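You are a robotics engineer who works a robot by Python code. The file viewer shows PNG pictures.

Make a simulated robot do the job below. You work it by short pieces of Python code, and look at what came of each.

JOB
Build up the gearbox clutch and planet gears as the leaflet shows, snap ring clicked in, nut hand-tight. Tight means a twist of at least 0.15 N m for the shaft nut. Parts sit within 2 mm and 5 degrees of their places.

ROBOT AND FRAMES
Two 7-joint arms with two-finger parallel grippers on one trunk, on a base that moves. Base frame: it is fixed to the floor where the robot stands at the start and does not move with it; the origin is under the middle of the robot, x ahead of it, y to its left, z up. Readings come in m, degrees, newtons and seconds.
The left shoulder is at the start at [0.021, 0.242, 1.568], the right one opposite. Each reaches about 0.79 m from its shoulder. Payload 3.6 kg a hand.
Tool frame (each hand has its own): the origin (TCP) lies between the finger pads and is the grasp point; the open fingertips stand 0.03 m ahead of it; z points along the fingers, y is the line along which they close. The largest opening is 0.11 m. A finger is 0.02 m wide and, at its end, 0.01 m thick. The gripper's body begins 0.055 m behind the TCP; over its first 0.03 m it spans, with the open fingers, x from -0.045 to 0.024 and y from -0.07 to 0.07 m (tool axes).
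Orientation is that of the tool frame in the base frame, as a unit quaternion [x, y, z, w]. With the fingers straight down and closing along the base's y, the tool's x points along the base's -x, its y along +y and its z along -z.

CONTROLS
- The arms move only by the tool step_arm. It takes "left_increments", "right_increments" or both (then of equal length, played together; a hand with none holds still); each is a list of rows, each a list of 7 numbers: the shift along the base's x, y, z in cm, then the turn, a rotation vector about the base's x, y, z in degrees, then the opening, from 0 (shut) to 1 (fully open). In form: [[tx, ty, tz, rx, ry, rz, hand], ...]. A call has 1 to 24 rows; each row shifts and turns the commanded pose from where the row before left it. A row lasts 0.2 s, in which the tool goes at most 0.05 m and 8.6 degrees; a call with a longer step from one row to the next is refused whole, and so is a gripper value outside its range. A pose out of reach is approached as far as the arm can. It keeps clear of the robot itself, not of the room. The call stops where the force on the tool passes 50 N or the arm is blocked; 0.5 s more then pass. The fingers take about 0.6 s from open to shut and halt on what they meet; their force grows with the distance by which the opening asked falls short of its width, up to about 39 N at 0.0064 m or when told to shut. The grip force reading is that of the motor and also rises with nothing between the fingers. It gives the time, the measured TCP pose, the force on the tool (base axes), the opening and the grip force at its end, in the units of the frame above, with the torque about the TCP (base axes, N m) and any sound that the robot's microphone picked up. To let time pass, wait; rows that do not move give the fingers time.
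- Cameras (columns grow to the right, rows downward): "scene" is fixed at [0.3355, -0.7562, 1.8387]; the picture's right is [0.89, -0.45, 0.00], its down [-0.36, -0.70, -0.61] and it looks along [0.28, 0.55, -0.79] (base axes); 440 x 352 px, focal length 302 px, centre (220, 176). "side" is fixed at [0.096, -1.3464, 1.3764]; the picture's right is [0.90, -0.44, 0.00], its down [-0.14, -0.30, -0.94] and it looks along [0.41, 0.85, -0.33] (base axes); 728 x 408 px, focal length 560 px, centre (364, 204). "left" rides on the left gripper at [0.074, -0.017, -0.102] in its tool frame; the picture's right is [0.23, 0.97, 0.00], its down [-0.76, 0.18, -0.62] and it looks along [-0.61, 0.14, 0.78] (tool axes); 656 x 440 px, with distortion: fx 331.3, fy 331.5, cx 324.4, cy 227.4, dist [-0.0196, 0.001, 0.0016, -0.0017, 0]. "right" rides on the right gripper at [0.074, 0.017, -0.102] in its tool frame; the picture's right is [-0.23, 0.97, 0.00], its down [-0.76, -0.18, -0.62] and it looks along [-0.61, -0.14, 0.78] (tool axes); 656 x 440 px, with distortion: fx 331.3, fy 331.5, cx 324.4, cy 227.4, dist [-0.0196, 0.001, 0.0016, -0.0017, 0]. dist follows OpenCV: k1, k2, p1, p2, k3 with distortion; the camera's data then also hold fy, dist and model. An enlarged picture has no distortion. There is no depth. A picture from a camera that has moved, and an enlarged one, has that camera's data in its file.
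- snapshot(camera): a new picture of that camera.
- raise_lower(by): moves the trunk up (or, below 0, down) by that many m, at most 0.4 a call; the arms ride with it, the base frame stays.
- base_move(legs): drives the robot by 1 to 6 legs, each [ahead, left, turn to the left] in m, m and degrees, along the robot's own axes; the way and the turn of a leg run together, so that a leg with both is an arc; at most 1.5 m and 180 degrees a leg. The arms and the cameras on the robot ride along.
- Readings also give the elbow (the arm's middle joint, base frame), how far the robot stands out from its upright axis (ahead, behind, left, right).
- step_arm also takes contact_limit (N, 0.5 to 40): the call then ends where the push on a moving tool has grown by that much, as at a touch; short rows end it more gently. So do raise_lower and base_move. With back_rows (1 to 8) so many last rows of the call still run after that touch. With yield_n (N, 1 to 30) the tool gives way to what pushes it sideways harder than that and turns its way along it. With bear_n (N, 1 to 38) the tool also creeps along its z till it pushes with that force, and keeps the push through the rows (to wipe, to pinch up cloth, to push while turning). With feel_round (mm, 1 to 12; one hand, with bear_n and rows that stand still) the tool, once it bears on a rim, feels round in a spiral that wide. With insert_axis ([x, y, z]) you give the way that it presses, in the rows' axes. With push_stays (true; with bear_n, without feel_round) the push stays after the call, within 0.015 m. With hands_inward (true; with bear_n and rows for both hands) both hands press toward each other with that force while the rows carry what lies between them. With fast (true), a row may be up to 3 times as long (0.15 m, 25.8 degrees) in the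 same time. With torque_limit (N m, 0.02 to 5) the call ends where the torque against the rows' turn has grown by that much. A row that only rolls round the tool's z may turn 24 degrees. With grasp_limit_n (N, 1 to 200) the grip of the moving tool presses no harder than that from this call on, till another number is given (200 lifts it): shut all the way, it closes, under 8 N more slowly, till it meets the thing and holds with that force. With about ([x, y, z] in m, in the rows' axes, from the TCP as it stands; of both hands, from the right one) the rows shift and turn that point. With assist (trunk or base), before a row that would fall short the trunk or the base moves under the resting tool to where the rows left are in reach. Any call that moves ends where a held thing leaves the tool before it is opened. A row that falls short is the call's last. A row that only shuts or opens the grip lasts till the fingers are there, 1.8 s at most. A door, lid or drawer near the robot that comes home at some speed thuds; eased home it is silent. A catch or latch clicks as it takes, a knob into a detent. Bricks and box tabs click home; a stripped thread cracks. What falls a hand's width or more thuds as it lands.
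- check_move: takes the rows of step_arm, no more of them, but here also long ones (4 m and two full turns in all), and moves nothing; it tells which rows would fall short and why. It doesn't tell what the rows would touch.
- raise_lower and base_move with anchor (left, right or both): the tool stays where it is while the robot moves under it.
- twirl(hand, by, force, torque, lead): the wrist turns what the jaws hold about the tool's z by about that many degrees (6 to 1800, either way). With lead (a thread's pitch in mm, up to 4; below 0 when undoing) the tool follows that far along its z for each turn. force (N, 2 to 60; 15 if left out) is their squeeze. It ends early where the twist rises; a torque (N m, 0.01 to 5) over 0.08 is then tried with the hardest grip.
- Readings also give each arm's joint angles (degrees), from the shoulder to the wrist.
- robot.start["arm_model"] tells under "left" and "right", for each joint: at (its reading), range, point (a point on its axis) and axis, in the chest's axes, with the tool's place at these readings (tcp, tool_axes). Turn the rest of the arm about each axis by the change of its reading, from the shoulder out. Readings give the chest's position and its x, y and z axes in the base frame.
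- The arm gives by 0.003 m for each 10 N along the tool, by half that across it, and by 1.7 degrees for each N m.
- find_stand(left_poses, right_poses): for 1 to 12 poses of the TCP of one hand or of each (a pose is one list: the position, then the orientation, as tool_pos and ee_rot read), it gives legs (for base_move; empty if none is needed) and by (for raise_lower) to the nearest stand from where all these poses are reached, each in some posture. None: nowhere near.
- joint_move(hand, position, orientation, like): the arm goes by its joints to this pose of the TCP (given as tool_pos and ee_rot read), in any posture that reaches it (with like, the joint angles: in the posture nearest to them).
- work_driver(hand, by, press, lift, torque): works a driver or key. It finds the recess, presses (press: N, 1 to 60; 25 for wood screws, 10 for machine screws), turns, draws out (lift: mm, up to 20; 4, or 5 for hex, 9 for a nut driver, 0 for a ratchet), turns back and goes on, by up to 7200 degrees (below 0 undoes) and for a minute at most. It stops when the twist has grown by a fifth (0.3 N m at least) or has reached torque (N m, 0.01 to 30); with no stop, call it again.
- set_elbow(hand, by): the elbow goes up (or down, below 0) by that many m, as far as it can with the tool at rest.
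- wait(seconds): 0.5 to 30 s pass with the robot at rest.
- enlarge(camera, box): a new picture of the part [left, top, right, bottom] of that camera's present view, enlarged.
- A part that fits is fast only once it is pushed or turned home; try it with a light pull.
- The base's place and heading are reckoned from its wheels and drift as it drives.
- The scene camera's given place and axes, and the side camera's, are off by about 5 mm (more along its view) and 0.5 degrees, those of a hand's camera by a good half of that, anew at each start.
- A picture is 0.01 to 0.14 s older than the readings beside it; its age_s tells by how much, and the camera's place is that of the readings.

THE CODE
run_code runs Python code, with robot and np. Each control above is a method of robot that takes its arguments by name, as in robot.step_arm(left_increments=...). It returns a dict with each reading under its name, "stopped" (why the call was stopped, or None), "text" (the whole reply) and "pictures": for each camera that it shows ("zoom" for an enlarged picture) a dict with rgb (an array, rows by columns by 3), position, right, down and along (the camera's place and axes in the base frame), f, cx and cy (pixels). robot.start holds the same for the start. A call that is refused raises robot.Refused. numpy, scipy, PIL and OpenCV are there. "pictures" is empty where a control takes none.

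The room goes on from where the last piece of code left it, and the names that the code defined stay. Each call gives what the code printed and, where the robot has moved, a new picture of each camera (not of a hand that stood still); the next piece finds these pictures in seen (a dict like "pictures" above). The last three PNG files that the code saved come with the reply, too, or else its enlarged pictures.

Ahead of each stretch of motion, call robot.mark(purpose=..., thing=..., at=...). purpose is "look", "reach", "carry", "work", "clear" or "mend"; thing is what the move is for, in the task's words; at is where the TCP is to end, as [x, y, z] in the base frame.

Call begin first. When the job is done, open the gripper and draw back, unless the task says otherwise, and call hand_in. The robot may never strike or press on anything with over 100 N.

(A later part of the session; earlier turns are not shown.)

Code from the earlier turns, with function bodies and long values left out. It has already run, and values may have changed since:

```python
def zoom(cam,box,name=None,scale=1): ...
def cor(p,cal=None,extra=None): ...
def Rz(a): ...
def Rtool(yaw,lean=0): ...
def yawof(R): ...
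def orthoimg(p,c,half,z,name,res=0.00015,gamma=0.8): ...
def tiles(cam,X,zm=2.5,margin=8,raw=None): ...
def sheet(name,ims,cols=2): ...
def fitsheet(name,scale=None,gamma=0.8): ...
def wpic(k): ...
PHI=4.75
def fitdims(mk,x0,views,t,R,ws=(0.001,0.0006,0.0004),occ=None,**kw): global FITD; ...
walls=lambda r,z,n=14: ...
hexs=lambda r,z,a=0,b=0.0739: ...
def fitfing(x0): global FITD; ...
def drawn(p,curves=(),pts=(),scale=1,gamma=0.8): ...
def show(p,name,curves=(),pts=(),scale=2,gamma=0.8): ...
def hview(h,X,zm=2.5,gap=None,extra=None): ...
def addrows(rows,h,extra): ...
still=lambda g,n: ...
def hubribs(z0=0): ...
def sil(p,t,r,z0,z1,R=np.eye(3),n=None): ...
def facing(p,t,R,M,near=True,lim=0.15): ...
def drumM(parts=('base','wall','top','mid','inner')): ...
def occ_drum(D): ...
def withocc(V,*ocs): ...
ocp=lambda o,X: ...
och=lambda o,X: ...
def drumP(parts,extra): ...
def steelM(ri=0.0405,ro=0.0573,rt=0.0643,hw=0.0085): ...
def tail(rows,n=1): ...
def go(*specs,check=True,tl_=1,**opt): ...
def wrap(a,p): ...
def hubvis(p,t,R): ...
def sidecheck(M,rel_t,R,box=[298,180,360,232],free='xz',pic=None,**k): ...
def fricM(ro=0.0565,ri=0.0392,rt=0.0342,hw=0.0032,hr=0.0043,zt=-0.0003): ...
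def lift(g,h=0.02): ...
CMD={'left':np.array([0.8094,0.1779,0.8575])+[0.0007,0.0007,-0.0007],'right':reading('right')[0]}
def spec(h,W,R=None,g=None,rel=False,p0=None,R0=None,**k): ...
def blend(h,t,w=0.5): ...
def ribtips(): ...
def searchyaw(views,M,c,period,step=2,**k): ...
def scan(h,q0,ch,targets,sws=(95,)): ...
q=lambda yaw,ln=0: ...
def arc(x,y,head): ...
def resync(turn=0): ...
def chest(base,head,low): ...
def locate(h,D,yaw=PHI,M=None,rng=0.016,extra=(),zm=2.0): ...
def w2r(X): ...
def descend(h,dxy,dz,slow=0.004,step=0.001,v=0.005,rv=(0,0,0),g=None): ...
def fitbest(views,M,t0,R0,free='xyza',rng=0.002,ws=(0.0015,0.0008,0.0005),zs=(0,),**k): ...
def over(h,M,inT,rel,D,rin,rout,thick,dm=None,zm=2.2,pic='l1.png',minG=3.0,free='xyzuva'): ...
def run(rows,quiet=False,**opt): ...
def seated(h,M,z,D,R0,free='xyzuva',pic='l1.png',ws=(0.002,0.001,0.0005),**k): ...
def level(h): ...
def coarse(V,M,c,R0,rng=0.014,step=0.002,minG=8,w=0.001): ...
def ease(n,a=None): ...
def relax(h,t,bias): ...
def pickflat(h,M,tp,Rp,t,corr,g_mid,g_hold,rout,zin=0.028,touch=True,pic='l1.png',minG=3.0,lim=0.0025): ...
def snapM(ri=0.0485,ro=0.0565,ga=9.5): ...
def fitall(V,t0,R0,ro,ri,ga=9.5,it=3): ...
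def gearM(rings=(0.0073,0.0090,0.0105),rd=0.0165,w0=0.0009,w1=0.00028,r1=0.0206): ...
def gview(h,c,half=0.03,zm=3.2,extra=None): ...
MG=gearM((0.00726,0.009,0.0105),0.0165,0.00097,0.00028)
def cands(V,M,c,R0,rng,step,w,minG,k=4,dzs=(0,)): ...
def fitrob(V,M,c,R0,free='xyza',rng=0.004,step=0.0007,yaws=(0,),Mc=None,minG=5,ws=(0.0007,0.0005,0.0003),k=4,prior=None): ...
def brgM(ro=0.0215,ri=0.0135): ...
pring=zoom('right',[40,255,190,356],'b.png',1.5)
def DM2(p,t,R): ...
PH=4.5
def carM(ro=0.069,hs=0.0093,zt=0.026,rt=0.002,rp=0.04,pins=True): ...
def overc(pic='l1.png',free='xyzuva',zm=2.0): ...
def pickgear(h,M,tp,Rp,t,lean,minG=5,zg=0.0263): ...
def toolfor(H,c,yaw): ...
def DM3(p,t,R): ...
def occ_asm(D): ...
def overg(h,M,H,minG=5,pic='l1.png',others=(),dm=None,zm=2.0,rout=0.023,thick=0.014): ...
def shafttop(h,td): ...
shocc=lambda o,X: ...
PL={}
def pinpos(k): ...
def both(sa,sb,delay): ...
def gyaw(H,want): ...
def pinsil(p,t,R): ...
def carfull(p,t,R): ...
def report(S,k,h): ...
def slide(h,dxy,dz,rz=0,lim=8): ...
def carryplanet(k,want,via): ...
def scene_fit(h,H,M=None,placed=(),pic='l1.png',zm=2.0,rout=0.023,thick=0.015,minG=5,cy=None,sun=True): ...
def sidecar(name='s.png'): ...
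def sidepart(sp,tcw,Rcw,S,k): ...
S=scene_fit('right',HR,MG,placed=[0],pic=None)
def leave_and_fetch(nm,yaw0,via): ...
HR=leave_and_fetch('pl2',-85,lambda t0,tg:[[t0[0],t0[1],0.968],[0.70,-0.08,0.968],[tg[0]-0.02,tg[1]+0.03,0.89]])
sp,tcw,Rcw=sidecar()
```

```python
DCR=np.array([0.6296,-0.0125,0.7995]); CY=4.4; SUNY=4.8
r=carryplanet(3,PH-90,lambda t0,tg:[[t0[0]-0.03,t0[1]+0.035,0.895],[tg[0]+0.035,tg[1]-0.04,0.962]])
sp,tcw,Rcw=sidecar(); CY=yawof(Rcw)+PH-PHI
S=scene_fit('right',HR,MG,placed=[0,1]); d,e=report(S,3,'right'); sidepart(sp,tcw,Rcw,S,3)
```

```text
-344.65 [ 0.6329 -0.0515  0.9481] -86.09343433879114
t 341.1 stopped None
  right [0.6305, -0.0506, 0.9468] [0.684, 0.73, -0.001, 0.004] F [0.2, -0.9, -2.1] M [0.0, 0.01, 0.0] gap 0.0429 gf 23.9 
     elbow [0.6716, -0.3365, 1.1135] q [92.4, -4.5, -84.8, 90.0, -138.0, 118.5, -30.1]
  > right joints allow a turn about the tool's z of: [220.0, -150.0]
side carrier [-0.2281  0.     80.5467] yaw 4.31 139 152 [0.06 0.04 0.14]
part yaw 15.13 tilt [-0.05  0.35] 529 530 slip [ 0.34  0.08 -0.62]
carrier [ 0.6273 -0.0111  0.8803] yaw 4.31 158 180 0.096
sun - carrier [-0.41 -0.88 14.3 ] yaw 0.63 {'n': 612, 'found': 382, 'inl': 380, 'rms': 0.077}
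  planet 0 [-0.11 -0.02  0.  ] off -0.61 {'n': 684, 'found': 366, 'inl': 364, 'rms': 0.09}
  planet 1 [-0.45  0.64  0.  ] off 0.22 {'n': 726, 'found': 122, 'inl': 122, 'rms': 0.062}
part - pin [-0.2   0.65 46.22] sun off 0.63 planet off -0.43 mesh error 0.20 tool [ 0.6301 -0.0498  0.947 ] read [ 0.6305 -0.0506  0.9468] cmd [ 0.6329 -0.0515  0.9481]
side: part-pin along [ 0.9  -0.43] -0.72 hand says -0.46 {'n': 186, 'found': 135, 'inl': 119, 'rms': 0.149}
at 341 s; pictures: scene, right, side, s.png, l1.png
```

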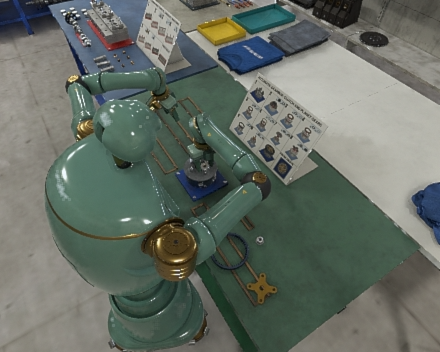

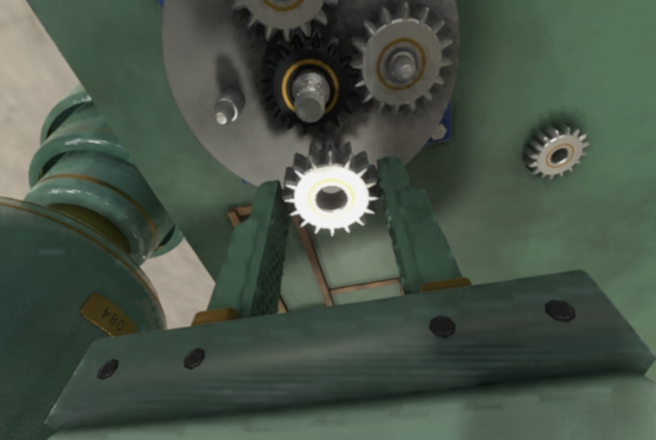

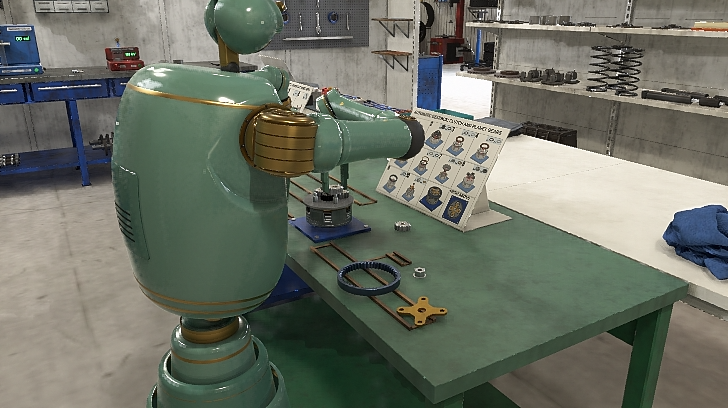

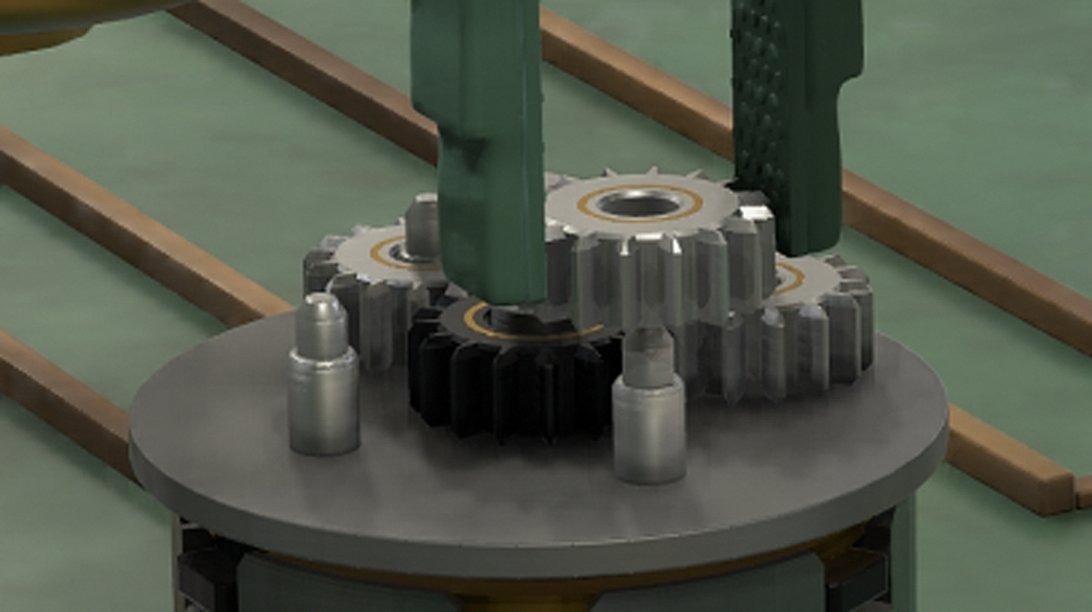

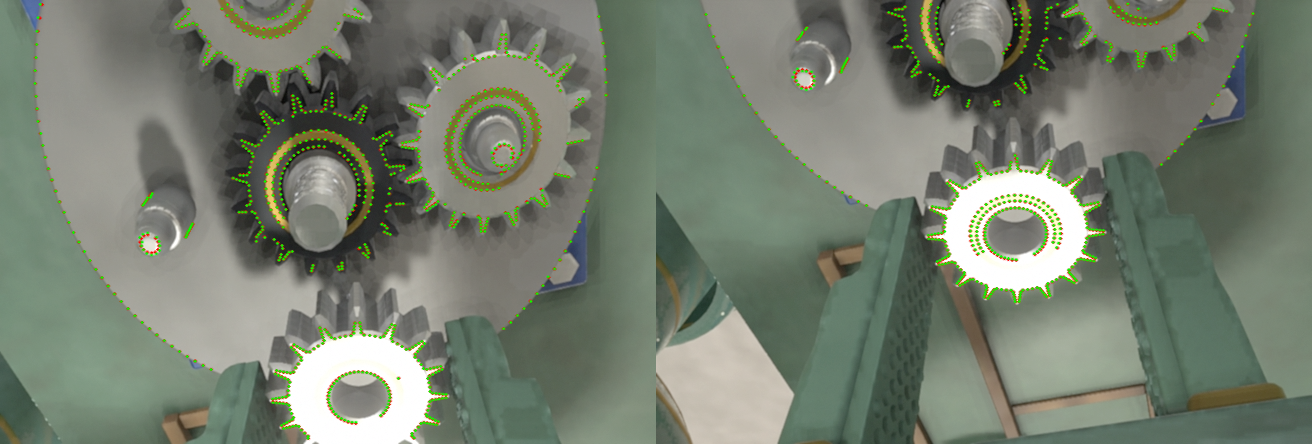

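```python
r=run(tail(descend('right',(-0.0003,0.0),-0.0138,slow=0.003,step=0.0015,v=0.004),1),contact_limit=5)
sp,tcw,Rcw=sidecar()
S=scene_fit('right',HR,MG,placed=[0,1],pic=None); d,e=report(S,3,'right'); sidepart(sp,tcw,Rcw,S,3)
```

```text
t 342.5 stopped None
  right [0.6319, -0.052, 0.9319] [0.683, 0.73, -0.001, 0.004] F [0.1, -0.4, -1.8] M [0.01, 0.04, 0.02] gap 0.0429 gf 23.5 
     elbow [0.6701, -0.3396, 1.1062] q [90.9, -4.2, -85.8, 90.3, -138.7, 117.1, -29.5]
  > right joints allow a turn about the tool's z of: [210.0, -150.0]
side carrier [-0.2098  0.     80.5842] yaw 4.29 146 152 [0.06 0.04 0.14]
part yaw 15.10 tilt [-0.18  0.27] 373 374 slip [-0.03 -0.02  0.07]
carrier [ 0.6287 -0.0112  0.88  ] yaw 4.31 104 111 0.105
sun - carrier [-0.54 -1.02 14.3 ] yaw 0.57 {'n': 1144, 'found': 269, 'inl': 268, 'rms': 0.07}
  planet 0 [-0.16 -0.17  0.  ] off -0.67 {'n': 1316, 'found': 263, 'inl': 263, 'rms': 0.045}
  planet 1 [-0.56  0.58  0.  ] off 0.17 {'n': 1436, 'found': 98, 'inl': 98, 'rms': 0.033}
part - pin [-1.12 -1.21 31.42] sun off 0.57 planet off -0.46 mesh error 0.11 tool [ 0.6306 -0.0513  0.9326] read [ 0.6319 -0.052   0.9319] cmd [ 0.6326 -0.0515  0.9343]
side: part-pin along [ 0.9  -0.43] -0.76 hand says -0.49 {'n': 186, 'found': 128, 'inl': 108, 'rms': 0.171}
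at 343 s; pictures: scene, right, side, s.png
```

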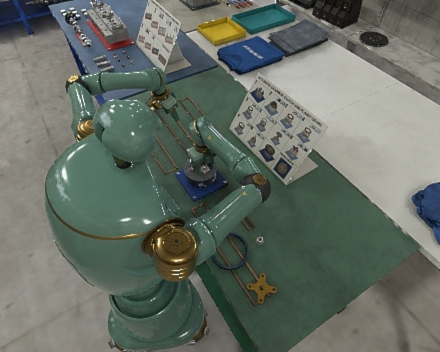

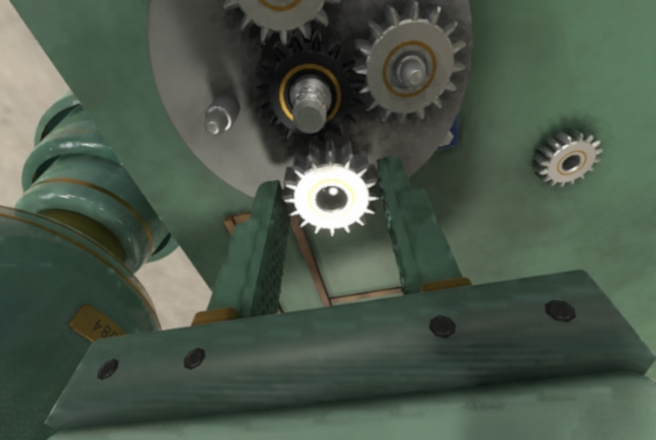

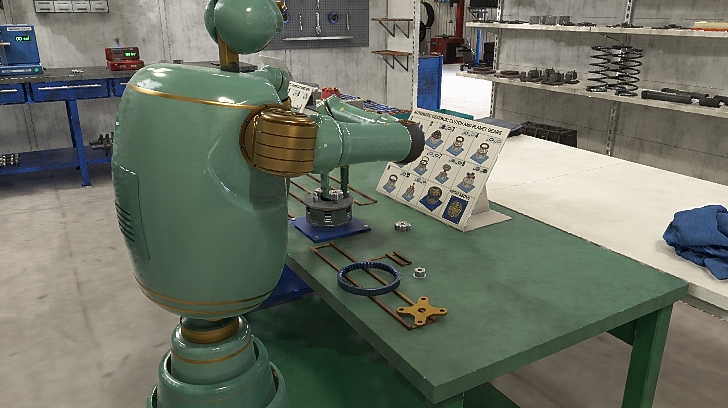

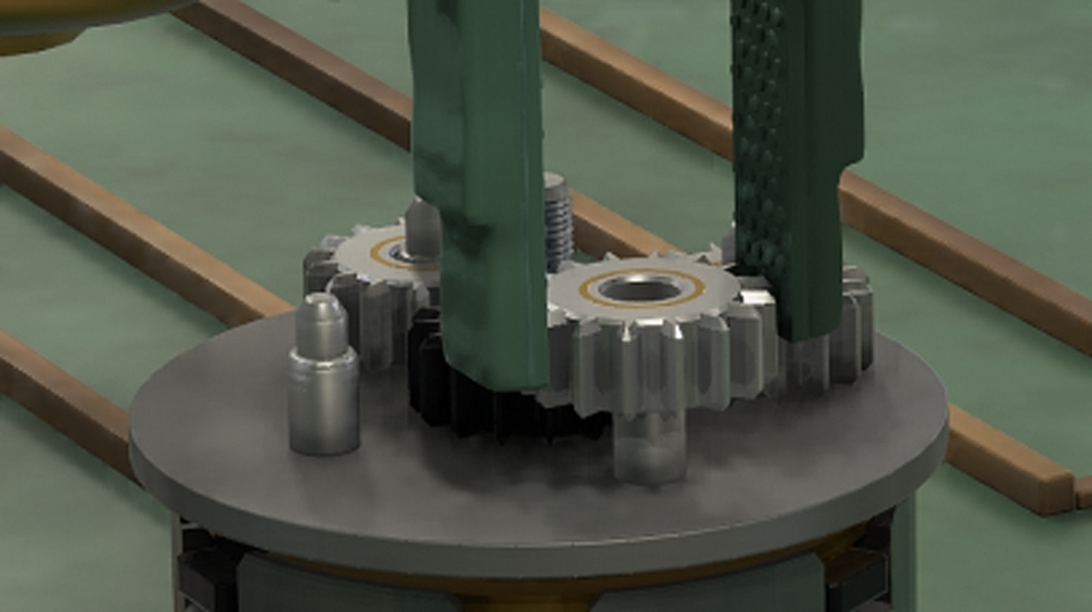

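```python
r=slide('right',(0.0009,0.0009),-0.0173,0.0)
sp,tcw,Rcw=sidecar(); CY=yawof(Rcw)+PH-PHI
S=scene_fit('right',HR,MG,placed=[0,1],pic=None); d,e=report(S,3,'right')
```

```text
t 345.9 stopped stopped in row 14 (right hand): the force on the tool changed by as much as was asked; the commanded pose now lies on the row's line, as far along as the tool got
  right [0.6317, -0.0512, 0.9165] [0.683, 0.73, -0.002, 0.004] F [-0.3, -1.2, -1.1] M [-0.04, 0.05, -0.02] gap 0.0429 gf 23.1 
     elbow [0.6672, -0.3371, 1.0937] q [89.3, -4.3, -87.1, 89.4, -139.3, 115.3, -29.2]
  > right joints allow a turn about the tool's z of: [210.0, -150.0]
  > stopped in row 14 (right hand): the force on the tool changed by as much as was asked; the commanded pose now lies on the row's line, as far along as the tool got
side carrier [-0.2288  0.     80.5798] yaw 4.54 126 137 [0.06 0.04 0.2 ]
part yaw 15.07 tilt [-0.03  0.12] 319 319 slip [ 0.   -0.01 -0.04]
carrier [ 0.6277 -0.0115  0.8802] yaw 4.54 108 121 0.133
sun - carrier [-0.52 -1.09 14.3 ] yaw 0.37 {'n': 1120, 'found': 258, 'inl': 257, 'rms': 0.073}
  planet 0 [-0.07 -0.38  0.  ] off -0.89 {'n': 1352, 'found': 282, 'inl': 282, 'rms': 0.051}
  planet 1 [-0.38  0.57  0.  ] off -0.05 {'n': 1436, 'found': 123, 'inl': 123, 'rms': 0.047}
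part - pin [ 0.01 -0.43 15.2 ] sun off 0.37 planet off -0.72 mesh error -0.35 tool [ 0.631  -0.0509  0.9165] read [ 0.6317 -0.0512  0.9165] cmd [ 0.6335 -0.0506  0.9165]
at 346 s; pictures: scene, right, side, s.png
```

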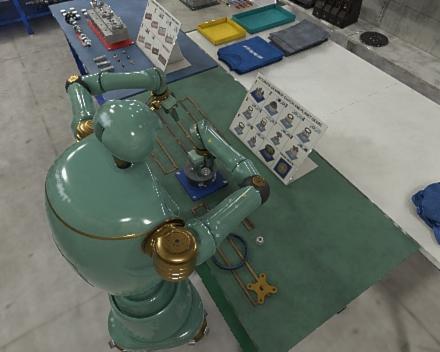

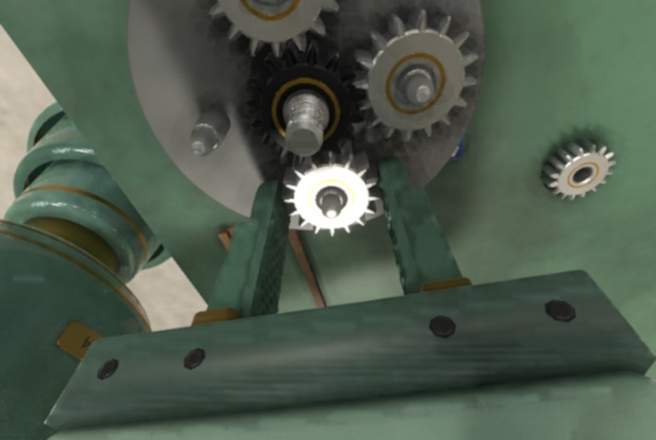

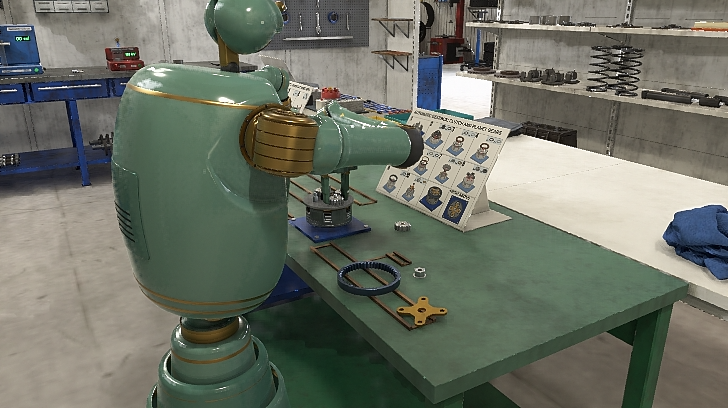

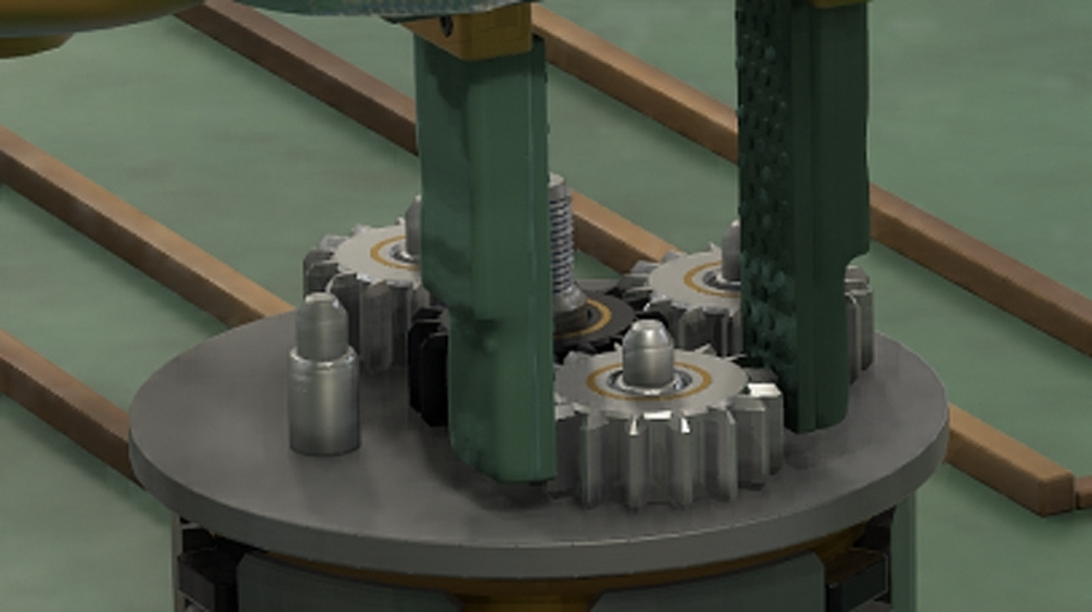

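```python
PL['pl1']=(np.array([0.8040,-0.1160,0.8135]),18.5)
HR=leave_and_fetch('pl1',-15,lambda t0,tg:[[t0[0],t0[1],0.955],[0.70,-0.082,0.955],[tg[0]-0.012,tg[1]+0.004,0.89]])
PLACED=[0,1,3]
```

```text
t 350.9 stopped None
  right [0.8037, -0.116, 0.8609] [0.136, 0.991, -0.001, -0.002] F [0.3, -0.2, -0.6] M [0.0, 0.03, 0.0] gap 0.0559 gf 0.0 
     elbow [0.6823, -0.3704, 1.1054] q [92.7, 2.2, -97.8, 61.5, -121.4, 95.2, -123.3]
  > right joints allow a turn about the tool's z of: [310.0, -50.0]
[ 0.8035 -0.1142  0.8145] 18.56415953867936 {'n': 368, 'found': 313, 'inl': 313, 'rms': 0.076} in tool [0.0001 0.0011 0.0465] [ 0.8035 -0.1152  0.861 ] [ 0.8048 -0.1157  0.8608]
move [-0.      0.001  -0.0252] residual [-0.0012  0.0001  0.0002] yaw -15.18584046132064
t 352.3 stopped None
  right [0.8029, -0.1157, 0.8346] [0.133, 0.991, 0.0, -0.002] F [-0.3, -1.1, -0.4] M [-0.01, 0.02, -0.01] gap 0.0507 gf 0.0 
     elbow [0.676, -0.3636, 1.0903] q [90.0, 1.3, -98.5, 59.1, -121.9, 92.4, -123.4]
  > right joints allow a turn about the tool's z of: [310.0, -50.0]
before [ 0.8035 -0.1138  0.8138] 18.57573826942921 {'n': 368, 'found': 315, 'inl': 315, 'rms': 0.065} in tool [-0.      0.0005  0.0254] -15.39583008775713
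t 354.6 stopped None
  right [0.8021, -0.1124, 0.855] [0.133, 0.991, 0.0, -0.002] F [-0.3, -0.1, -1.4] M [-0.01, 0.03, 0.02] gap 0.0427 gf 23.8 
     elbow [0.6772, -0.3687, 1.1055] q [92.2, 1.8, -98.2, 60.9, -121.1, 94.2, -123.2]
  > right joints allow a turn about the tool's z of: [310.0, -50.0]
held [ 0.8033 -0.1135  0.8329] 18.579694315446563 [0.2425 0.2182] {'n': 368, 'found': 303, 'inl': 302, 'rms': 0.073} in tool [ 0.     -0.0002  0.0212] -15.360502711027708
at 355 s; pictures: scene, right, side, l1.png
```

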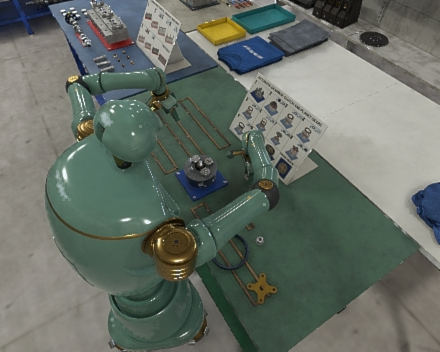

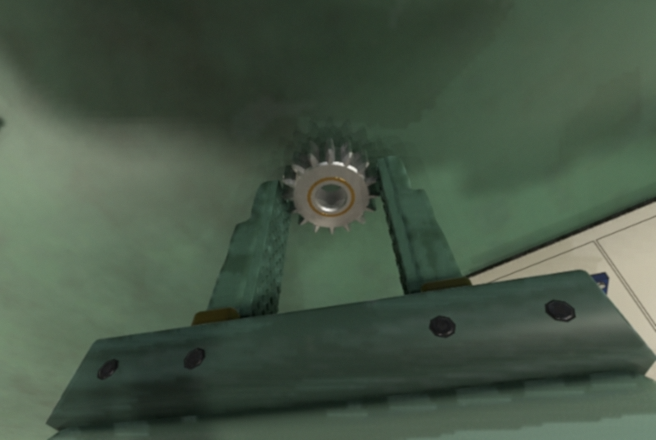

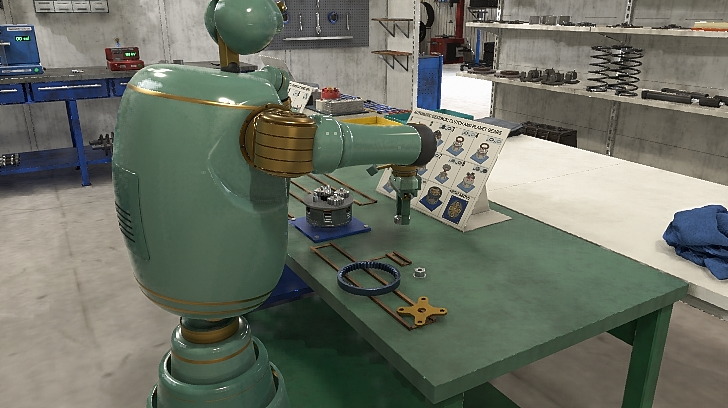

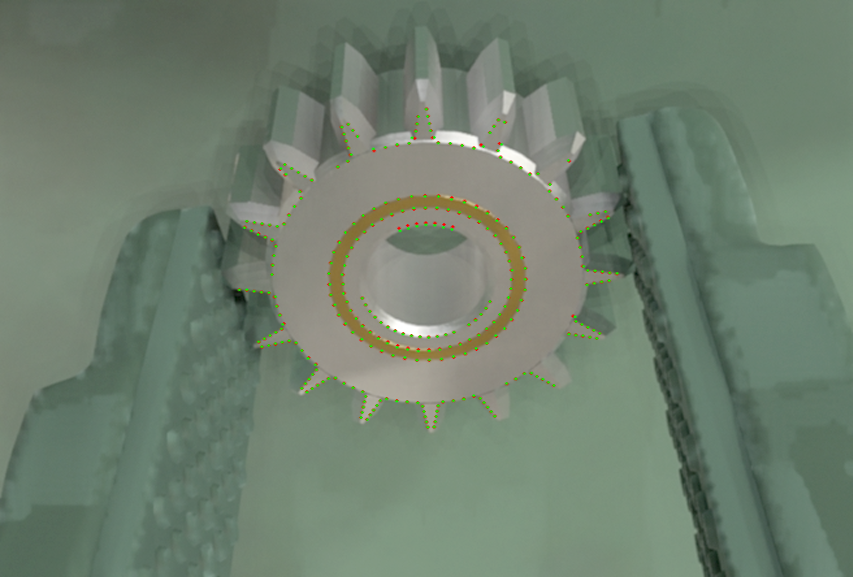

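```python
DCR=np.array([0.6300,-0.0118,0.7995])
r=carryplanet(2,PH,lambda t0,tg:[[t0[0]-0.02,t0[1]+0.008,0.91],[0.70,-0.065,0.967],[tg[0]+0.005,tg[1]-0.003,0.966]])
sp,tcw,Rcw=sidecar(); CY=0.5*(CY+yawof(Rcw)+PH-PHI)
S=scene_fit('right',HR,MG,placed=[0,1,3]); d,e=report(S,2,'right'); sidepart(sp,tcw,Rcw,S,2)
```

```text
-322.15 [ 0.5901 -0.0148  0.9482] 3.909230011847626
t 357.5 stopped None
  right [0.587, -0.0144, 0.9476] [-0.031, 1.0, 0.0, 0.003] F [0.2, -0.2, -1.4] M [0.01, 0.02, -0.01] gap 0.0427 gf 23.5 
     elbow [0.6542, -0.2968, 1.1532] q [100.8, -12.4, -93.2, 87.4, -122.6, 104.8, -107.0]
  > right joints allow a turn about the tool's z of: [300.0, -70.0]
side carrier [-0.2065  0.     80.5521] yaw 4.37 126 138 [0.06 0.03 0.19]
part yaw 37.29 tilt [-0.31 -0.02] 334 343 slip [ 0.16  0.04 -0.28]
carrier [ 0.6287 -0.0105  0.881 ] yaw 4.46 78 80 0.075
sun - carrier [ 1.17 -0.43 14.3 ] yaw 0.34 {'n': 87, 'found': 79, 'inl': 71, 'rms': 0.105}
  planet 0 [-5.19 -8.17  0.  ] off -10.39 {'n': 33, 'found': 19, 'inl': 16, 'rms': 0.1}
  planet 1 [0.87 0.61 0.  ] off -1.72 {'n': 40, 'found': 32, 'inl': 32, 'rms': 0.102}
  planet 3 [ 1.82 -0.15  0.  ] off -0.40 {'n': 77, 'found': 71, 'inl': 70, 'rms': 0.111}
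part - pin [-1.69  0.71 46.61] sun off 0.34 planet off -0.91 mesh error -0.57 tool [ 0.5872 -0.0128  0.9485] read [ 0.587  -0.0144  0.9476] cmd [ 0.5901 -0.0148  0.9482]
side: part-pin along [ 0.9  -0.43] -0.36 hand says -1.83 {'n': 176, 'found': 55, 'inl': 52, 'rms': 0.175}
at 357 s; pictures: scene, right, side, s.png, l1.png
```

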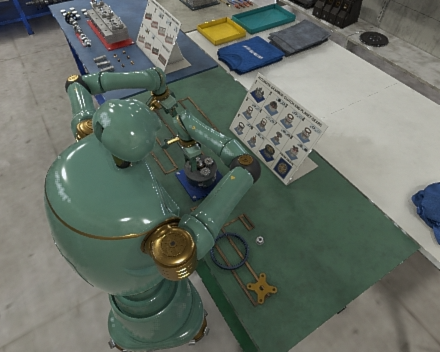

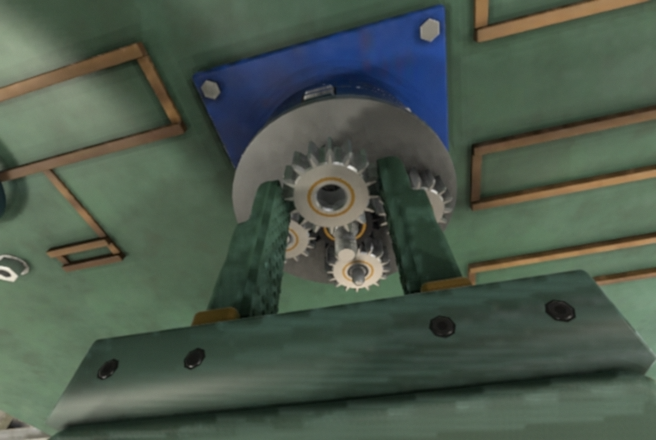

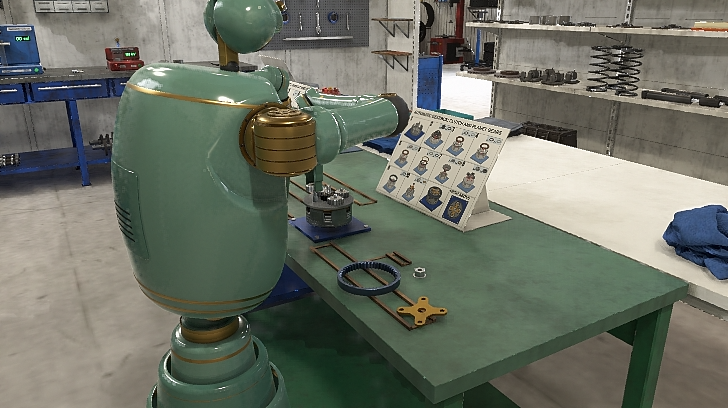

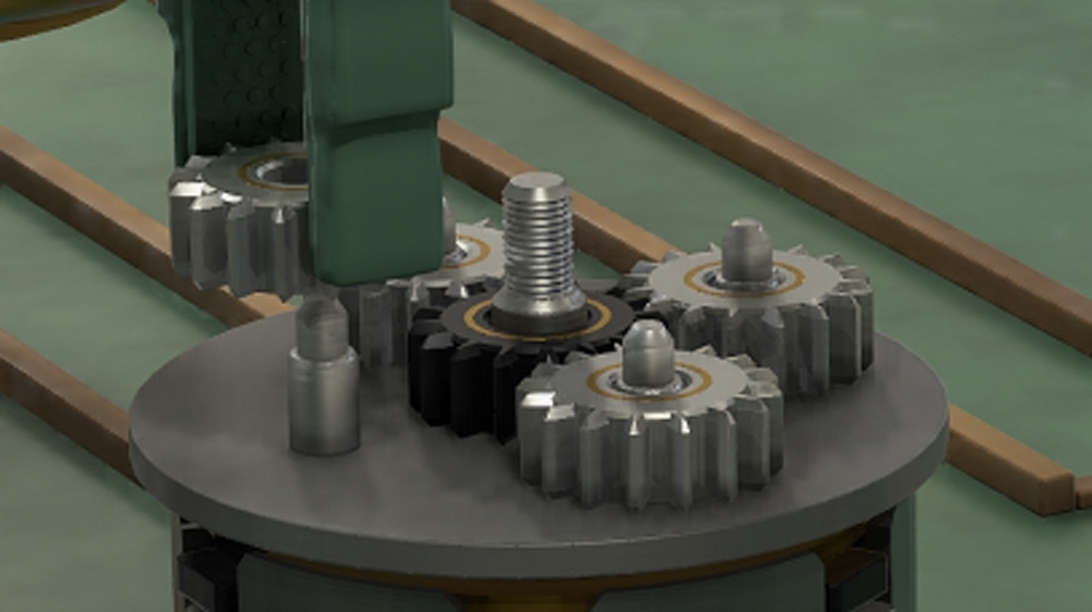

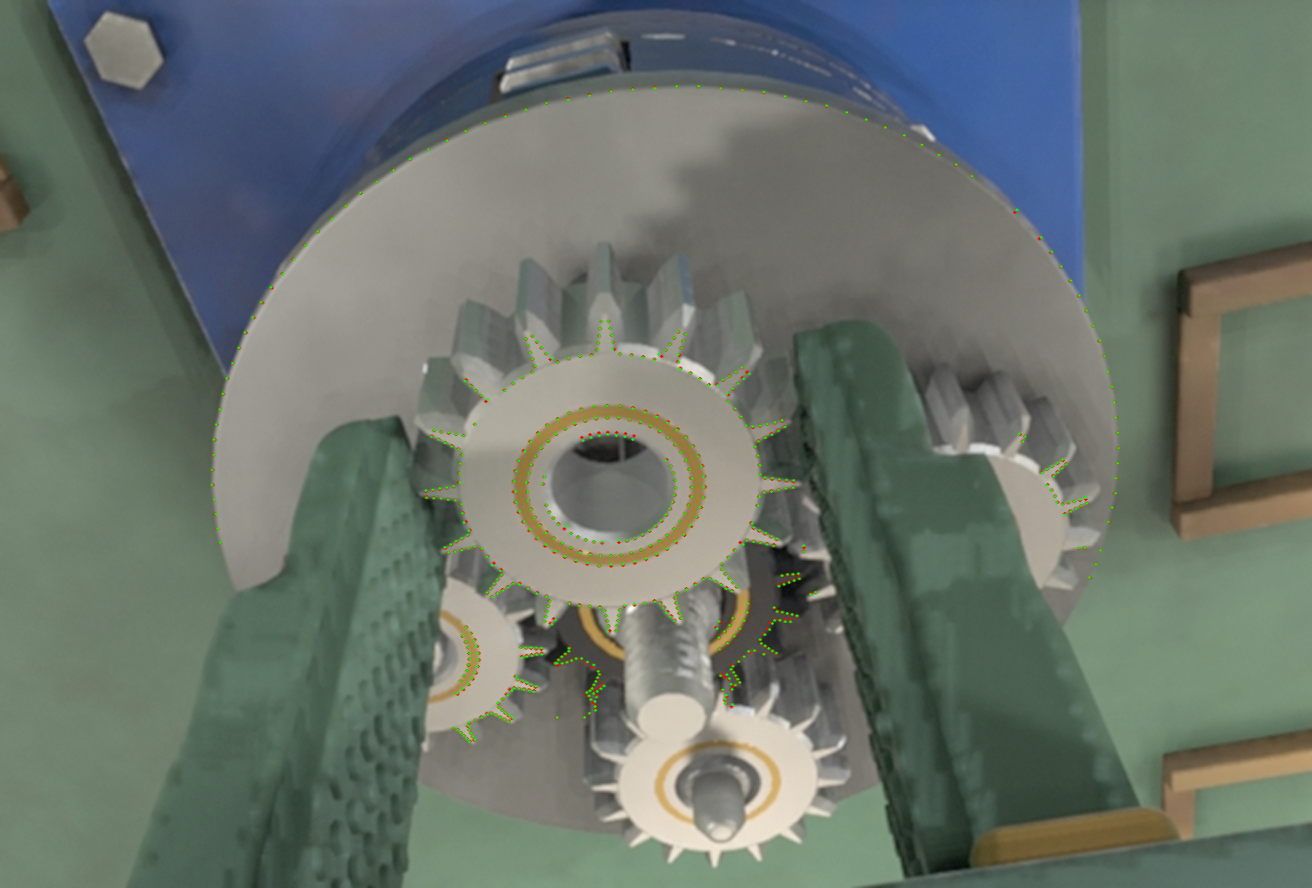

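```python
r=run(tail(descend('right',(0.0013,-0.0002),-0.0138,slow=0.003,step=0.0015,v=0.003,rv=(0,0,0.4)),1),contact_limit=5)
sp,tcw,Rcw=sidecar()
S=scene_fit('right',HR,MG,placed=[1,3]); d,e=report(S,2,'right'); sidepart(sp,tcw,Rcw,S,2); fitsheet('a.png',scale=1.5)
```

```text
t 359.1 stopped None
  right [0.5886, -0.0162, 0.9335] [-0.035, 0.999, 0.001, 0.002] F [0.2, 0.3, -0.5] M [-0.01, -0.04, 0.02] gap 0.0427 gf 24.2 
     elbow [0.6555, -0.2973, 1.1483] q [99.4, -12.1, -94.5, 87.4, -123.1, 103.4, -107.0]
  > right joints allow a turn about the tool's z of: [300.0, -70.0]
side carrier [-0.2008  0.     80.5314] yaw 4.38 121 131 [0.06 0.04 0.23]
part yaw 37.85 tilt [-0.41 -0.09] 349 351 slip [ 0.09  0.03 -0.21]
carrier [ 0.6298 -0.0106  0.8799] yaw 4.46 79 82 0.078
sun - carrier [ 1.37 -0.45 14.3 ] yaw 0.35 {'n': 131, 'found': 116, 'inl': 114, 'rms': 0.093}
  planet 1 [-0.3   0.93  0.  ] off 2.58 {'n': 54, 'found': 28, 'inl': 28, 'rms': 0.157}
  planet 3 [0.65 0.7  0.  ] off -5.03 {'n': 86, 'found': 58, 'inl': 45, 'rms': 0.158}
part - pin [ 0.   -1.22 32.92] sun off 0.35 planet off -0.36 mesh error -0.01 tool [ 0.5899 -0.0148  0.9338] read [ 0.5886 -0.0162  0.9335] cmd [ 0.5914 -0.015   0.9344]
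side: part-pin along [ 0.9  -0.43] -0.49 hand says 0.53 {'n': 176, 'found': 67, 'inl': 61, 'rms': 0.169}
at 359 s; pictures: scene, right, side, s.png, l1.png, a.png
```

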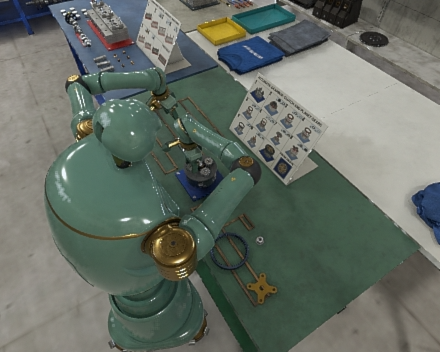

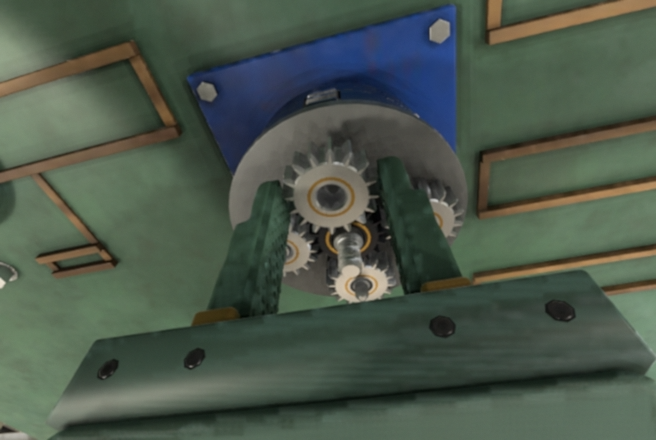

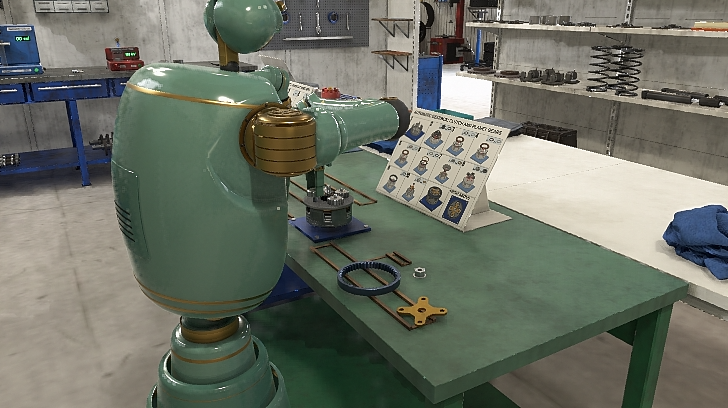

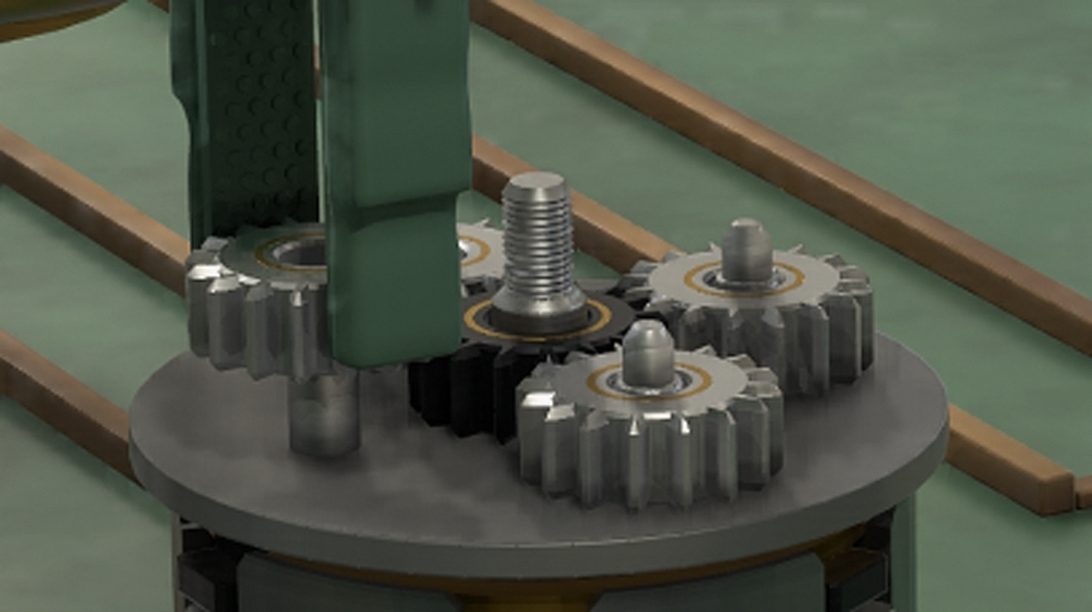

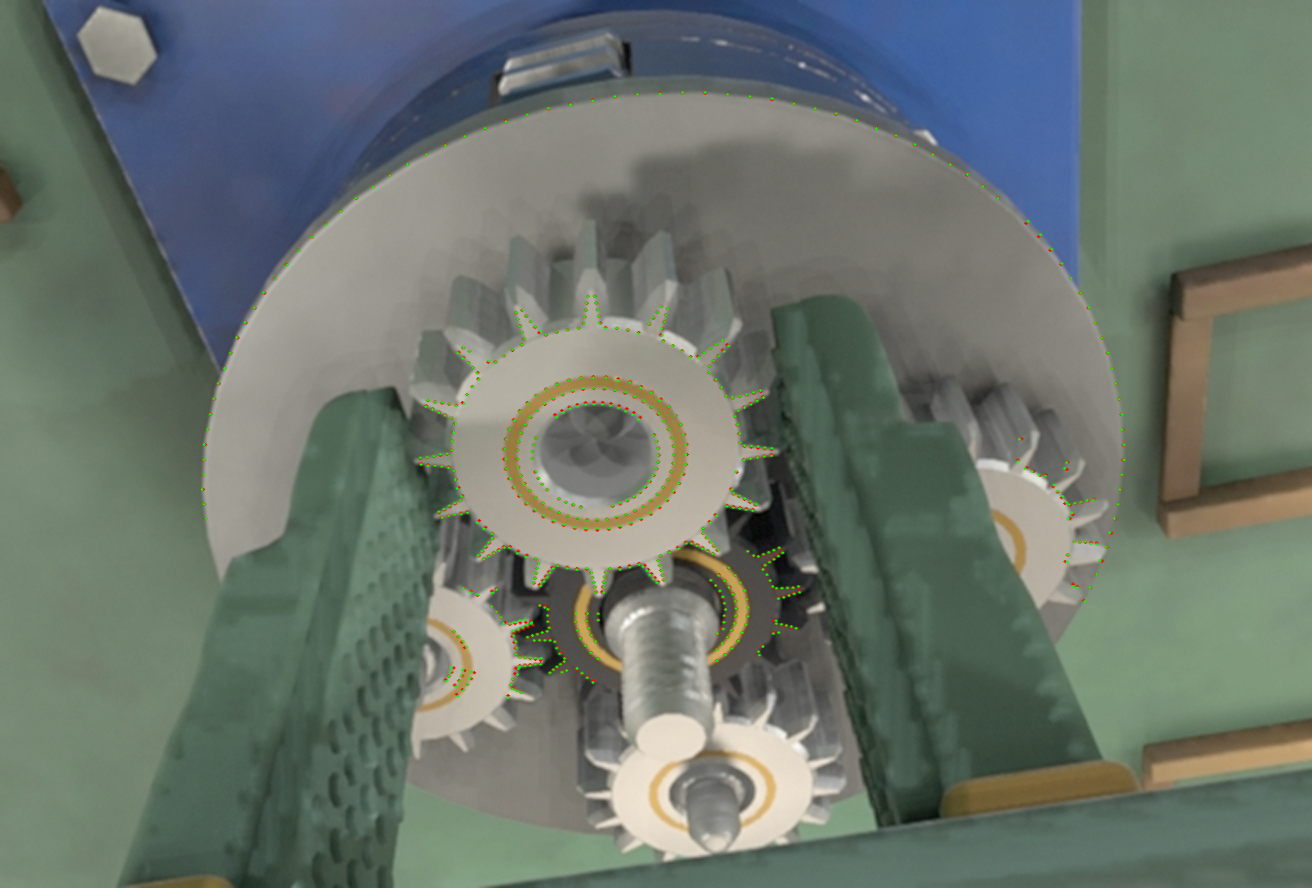

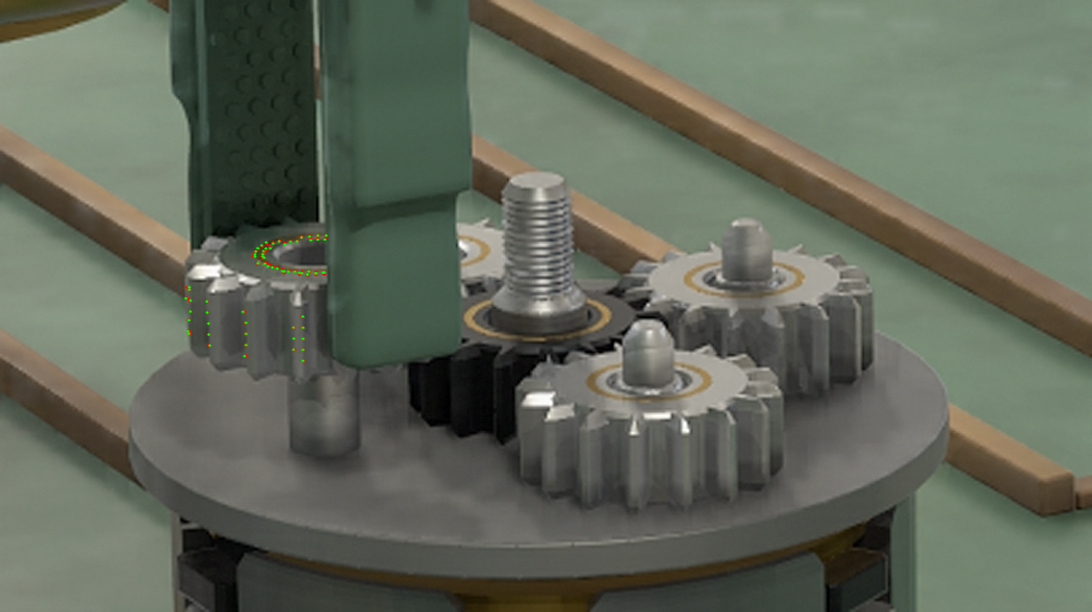

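```python
r=slide('right',(0.0008,0.0009),-0.0183,0.0)
sp,tcw,Rcw=sidecar(); CY=0.5*(CY+yawof(Rcw)+PH-PHI)
S=scene_fit('right',HR,MG,placed=[],pic=None); d,e=report(S,2,'right')
```

```text
t 362.7 stopped stopped in row 14 (right hand): the force on the tool changed by as much as was asked; the commanded pose now lies on the row's line, as far along as the tool got
  right [0.5906, -0.015, 0.9165] [-0.035, 0.999, 0.001, 0.002] F [-1.6, 0.0, -1.7] M [-0.05, 0.08, 0.0] gap 0.0427 gf 23.8 
     elbow [0.6532, -0.295, 1.1356] q [97.6, -12.4, -96.2, 86.2, -123.8, 101.5, -106.7]
  > right joints allow a turn about the tool's z of: [300.0, -70.0]
  > stopped in row 14 (right hand): the force on the tool changed by as much as was asked; the commanded pose now lies on the row's line, as far along as the tool got
side carrier [-0.2798  0.     80.4788] yaw 4.11 117 135 [0.07 0.04 0.24]
part yaw 37.74 tilt [-0.26  0.08] 593 595 slip [ 0.1   0.03 -0.24]
carrier [ 0.6295 -0.0104  0.8808] yaw 4.28 124 134 0.087
sun - carrier [-0.2  -0.35 14.3 ] yaw 3.88 {'n': 312, 'found': 169, 'inl': 168, 'rms': 0.148}
part - pin [ 1.16  0.25 14.77] sun off 3.88 planet off -0.30 mesh error 3.58 tool [ 0.5908 -0.0129  0.9165] read [ 0.5906 -0.015   0.9165] cmd [ 0.5922 -0.0141  0.9165]
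at 363 s; pictures: scene, right, side, s.png
```

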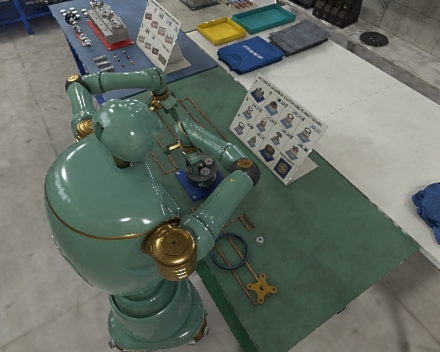

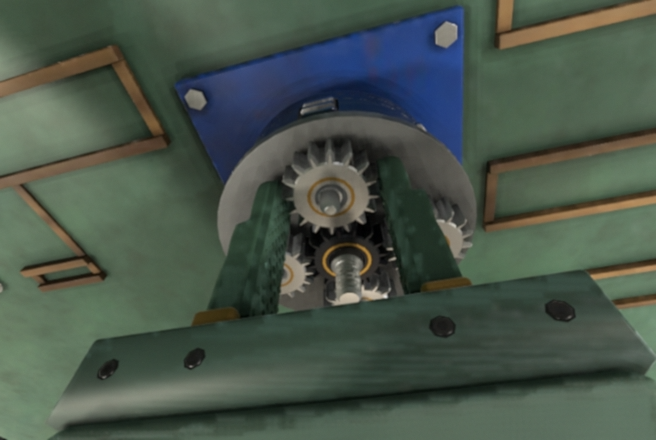

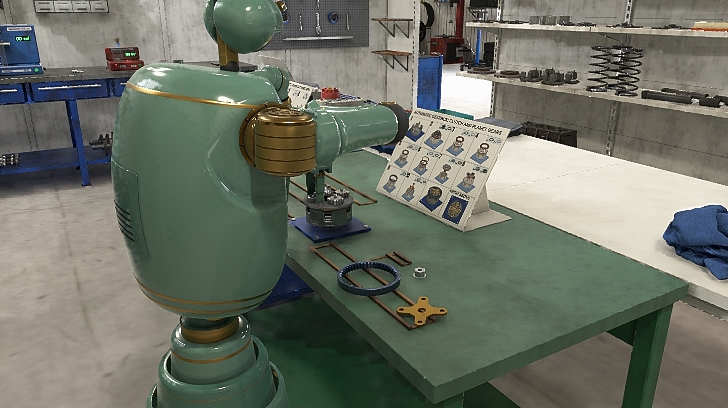

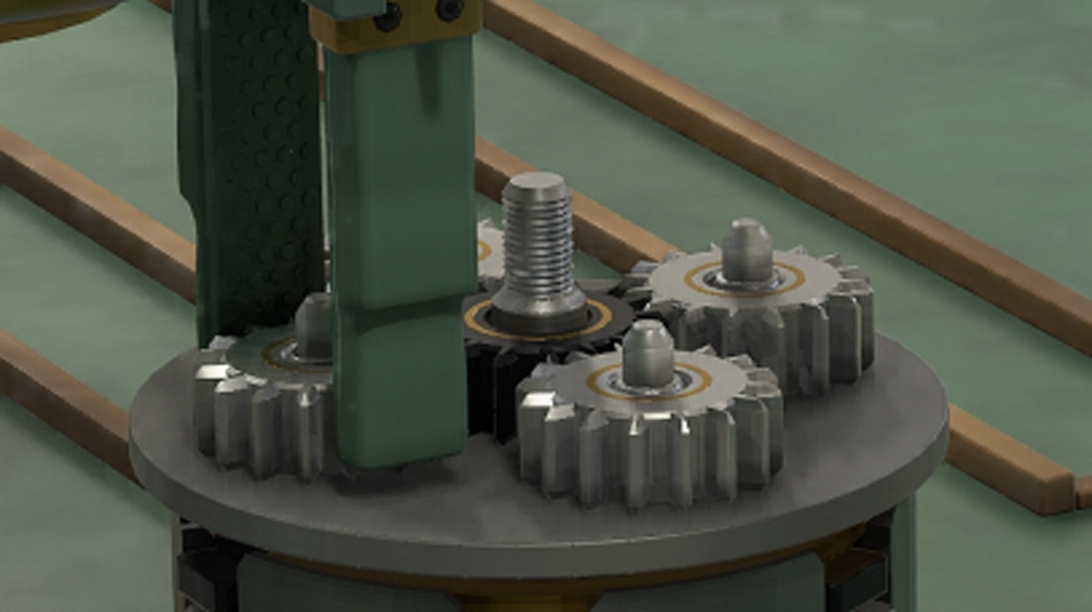

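```python
robot.mark(purpose='clear',thing='planet gear',at=[0.592,-0.014,0.96])
r=run({'right_increments':[[-0.03,0,0,0,0,0,0.0495/0.11]]+still(0.0495,2)},quiet=True)
PLACED=[0,1,2,3]
prs=zoom('side',[333,256,405,300]); prc=zoom('scene',[203,228,257,272],'b.png',1.5)
c=w2r([0.5834,-0.3595,0.823]); print(c)
Vr=[(cor(pring),None)]
orthoimg(Vr[0][0],c,0.078,0.8205,'a.png',res=0.00016,gamma=0.7)
```

```text
[ 0.5773 -0.3617  0.8207]
at 363 s; pictures: scene, right, side, b.png, a.png
```

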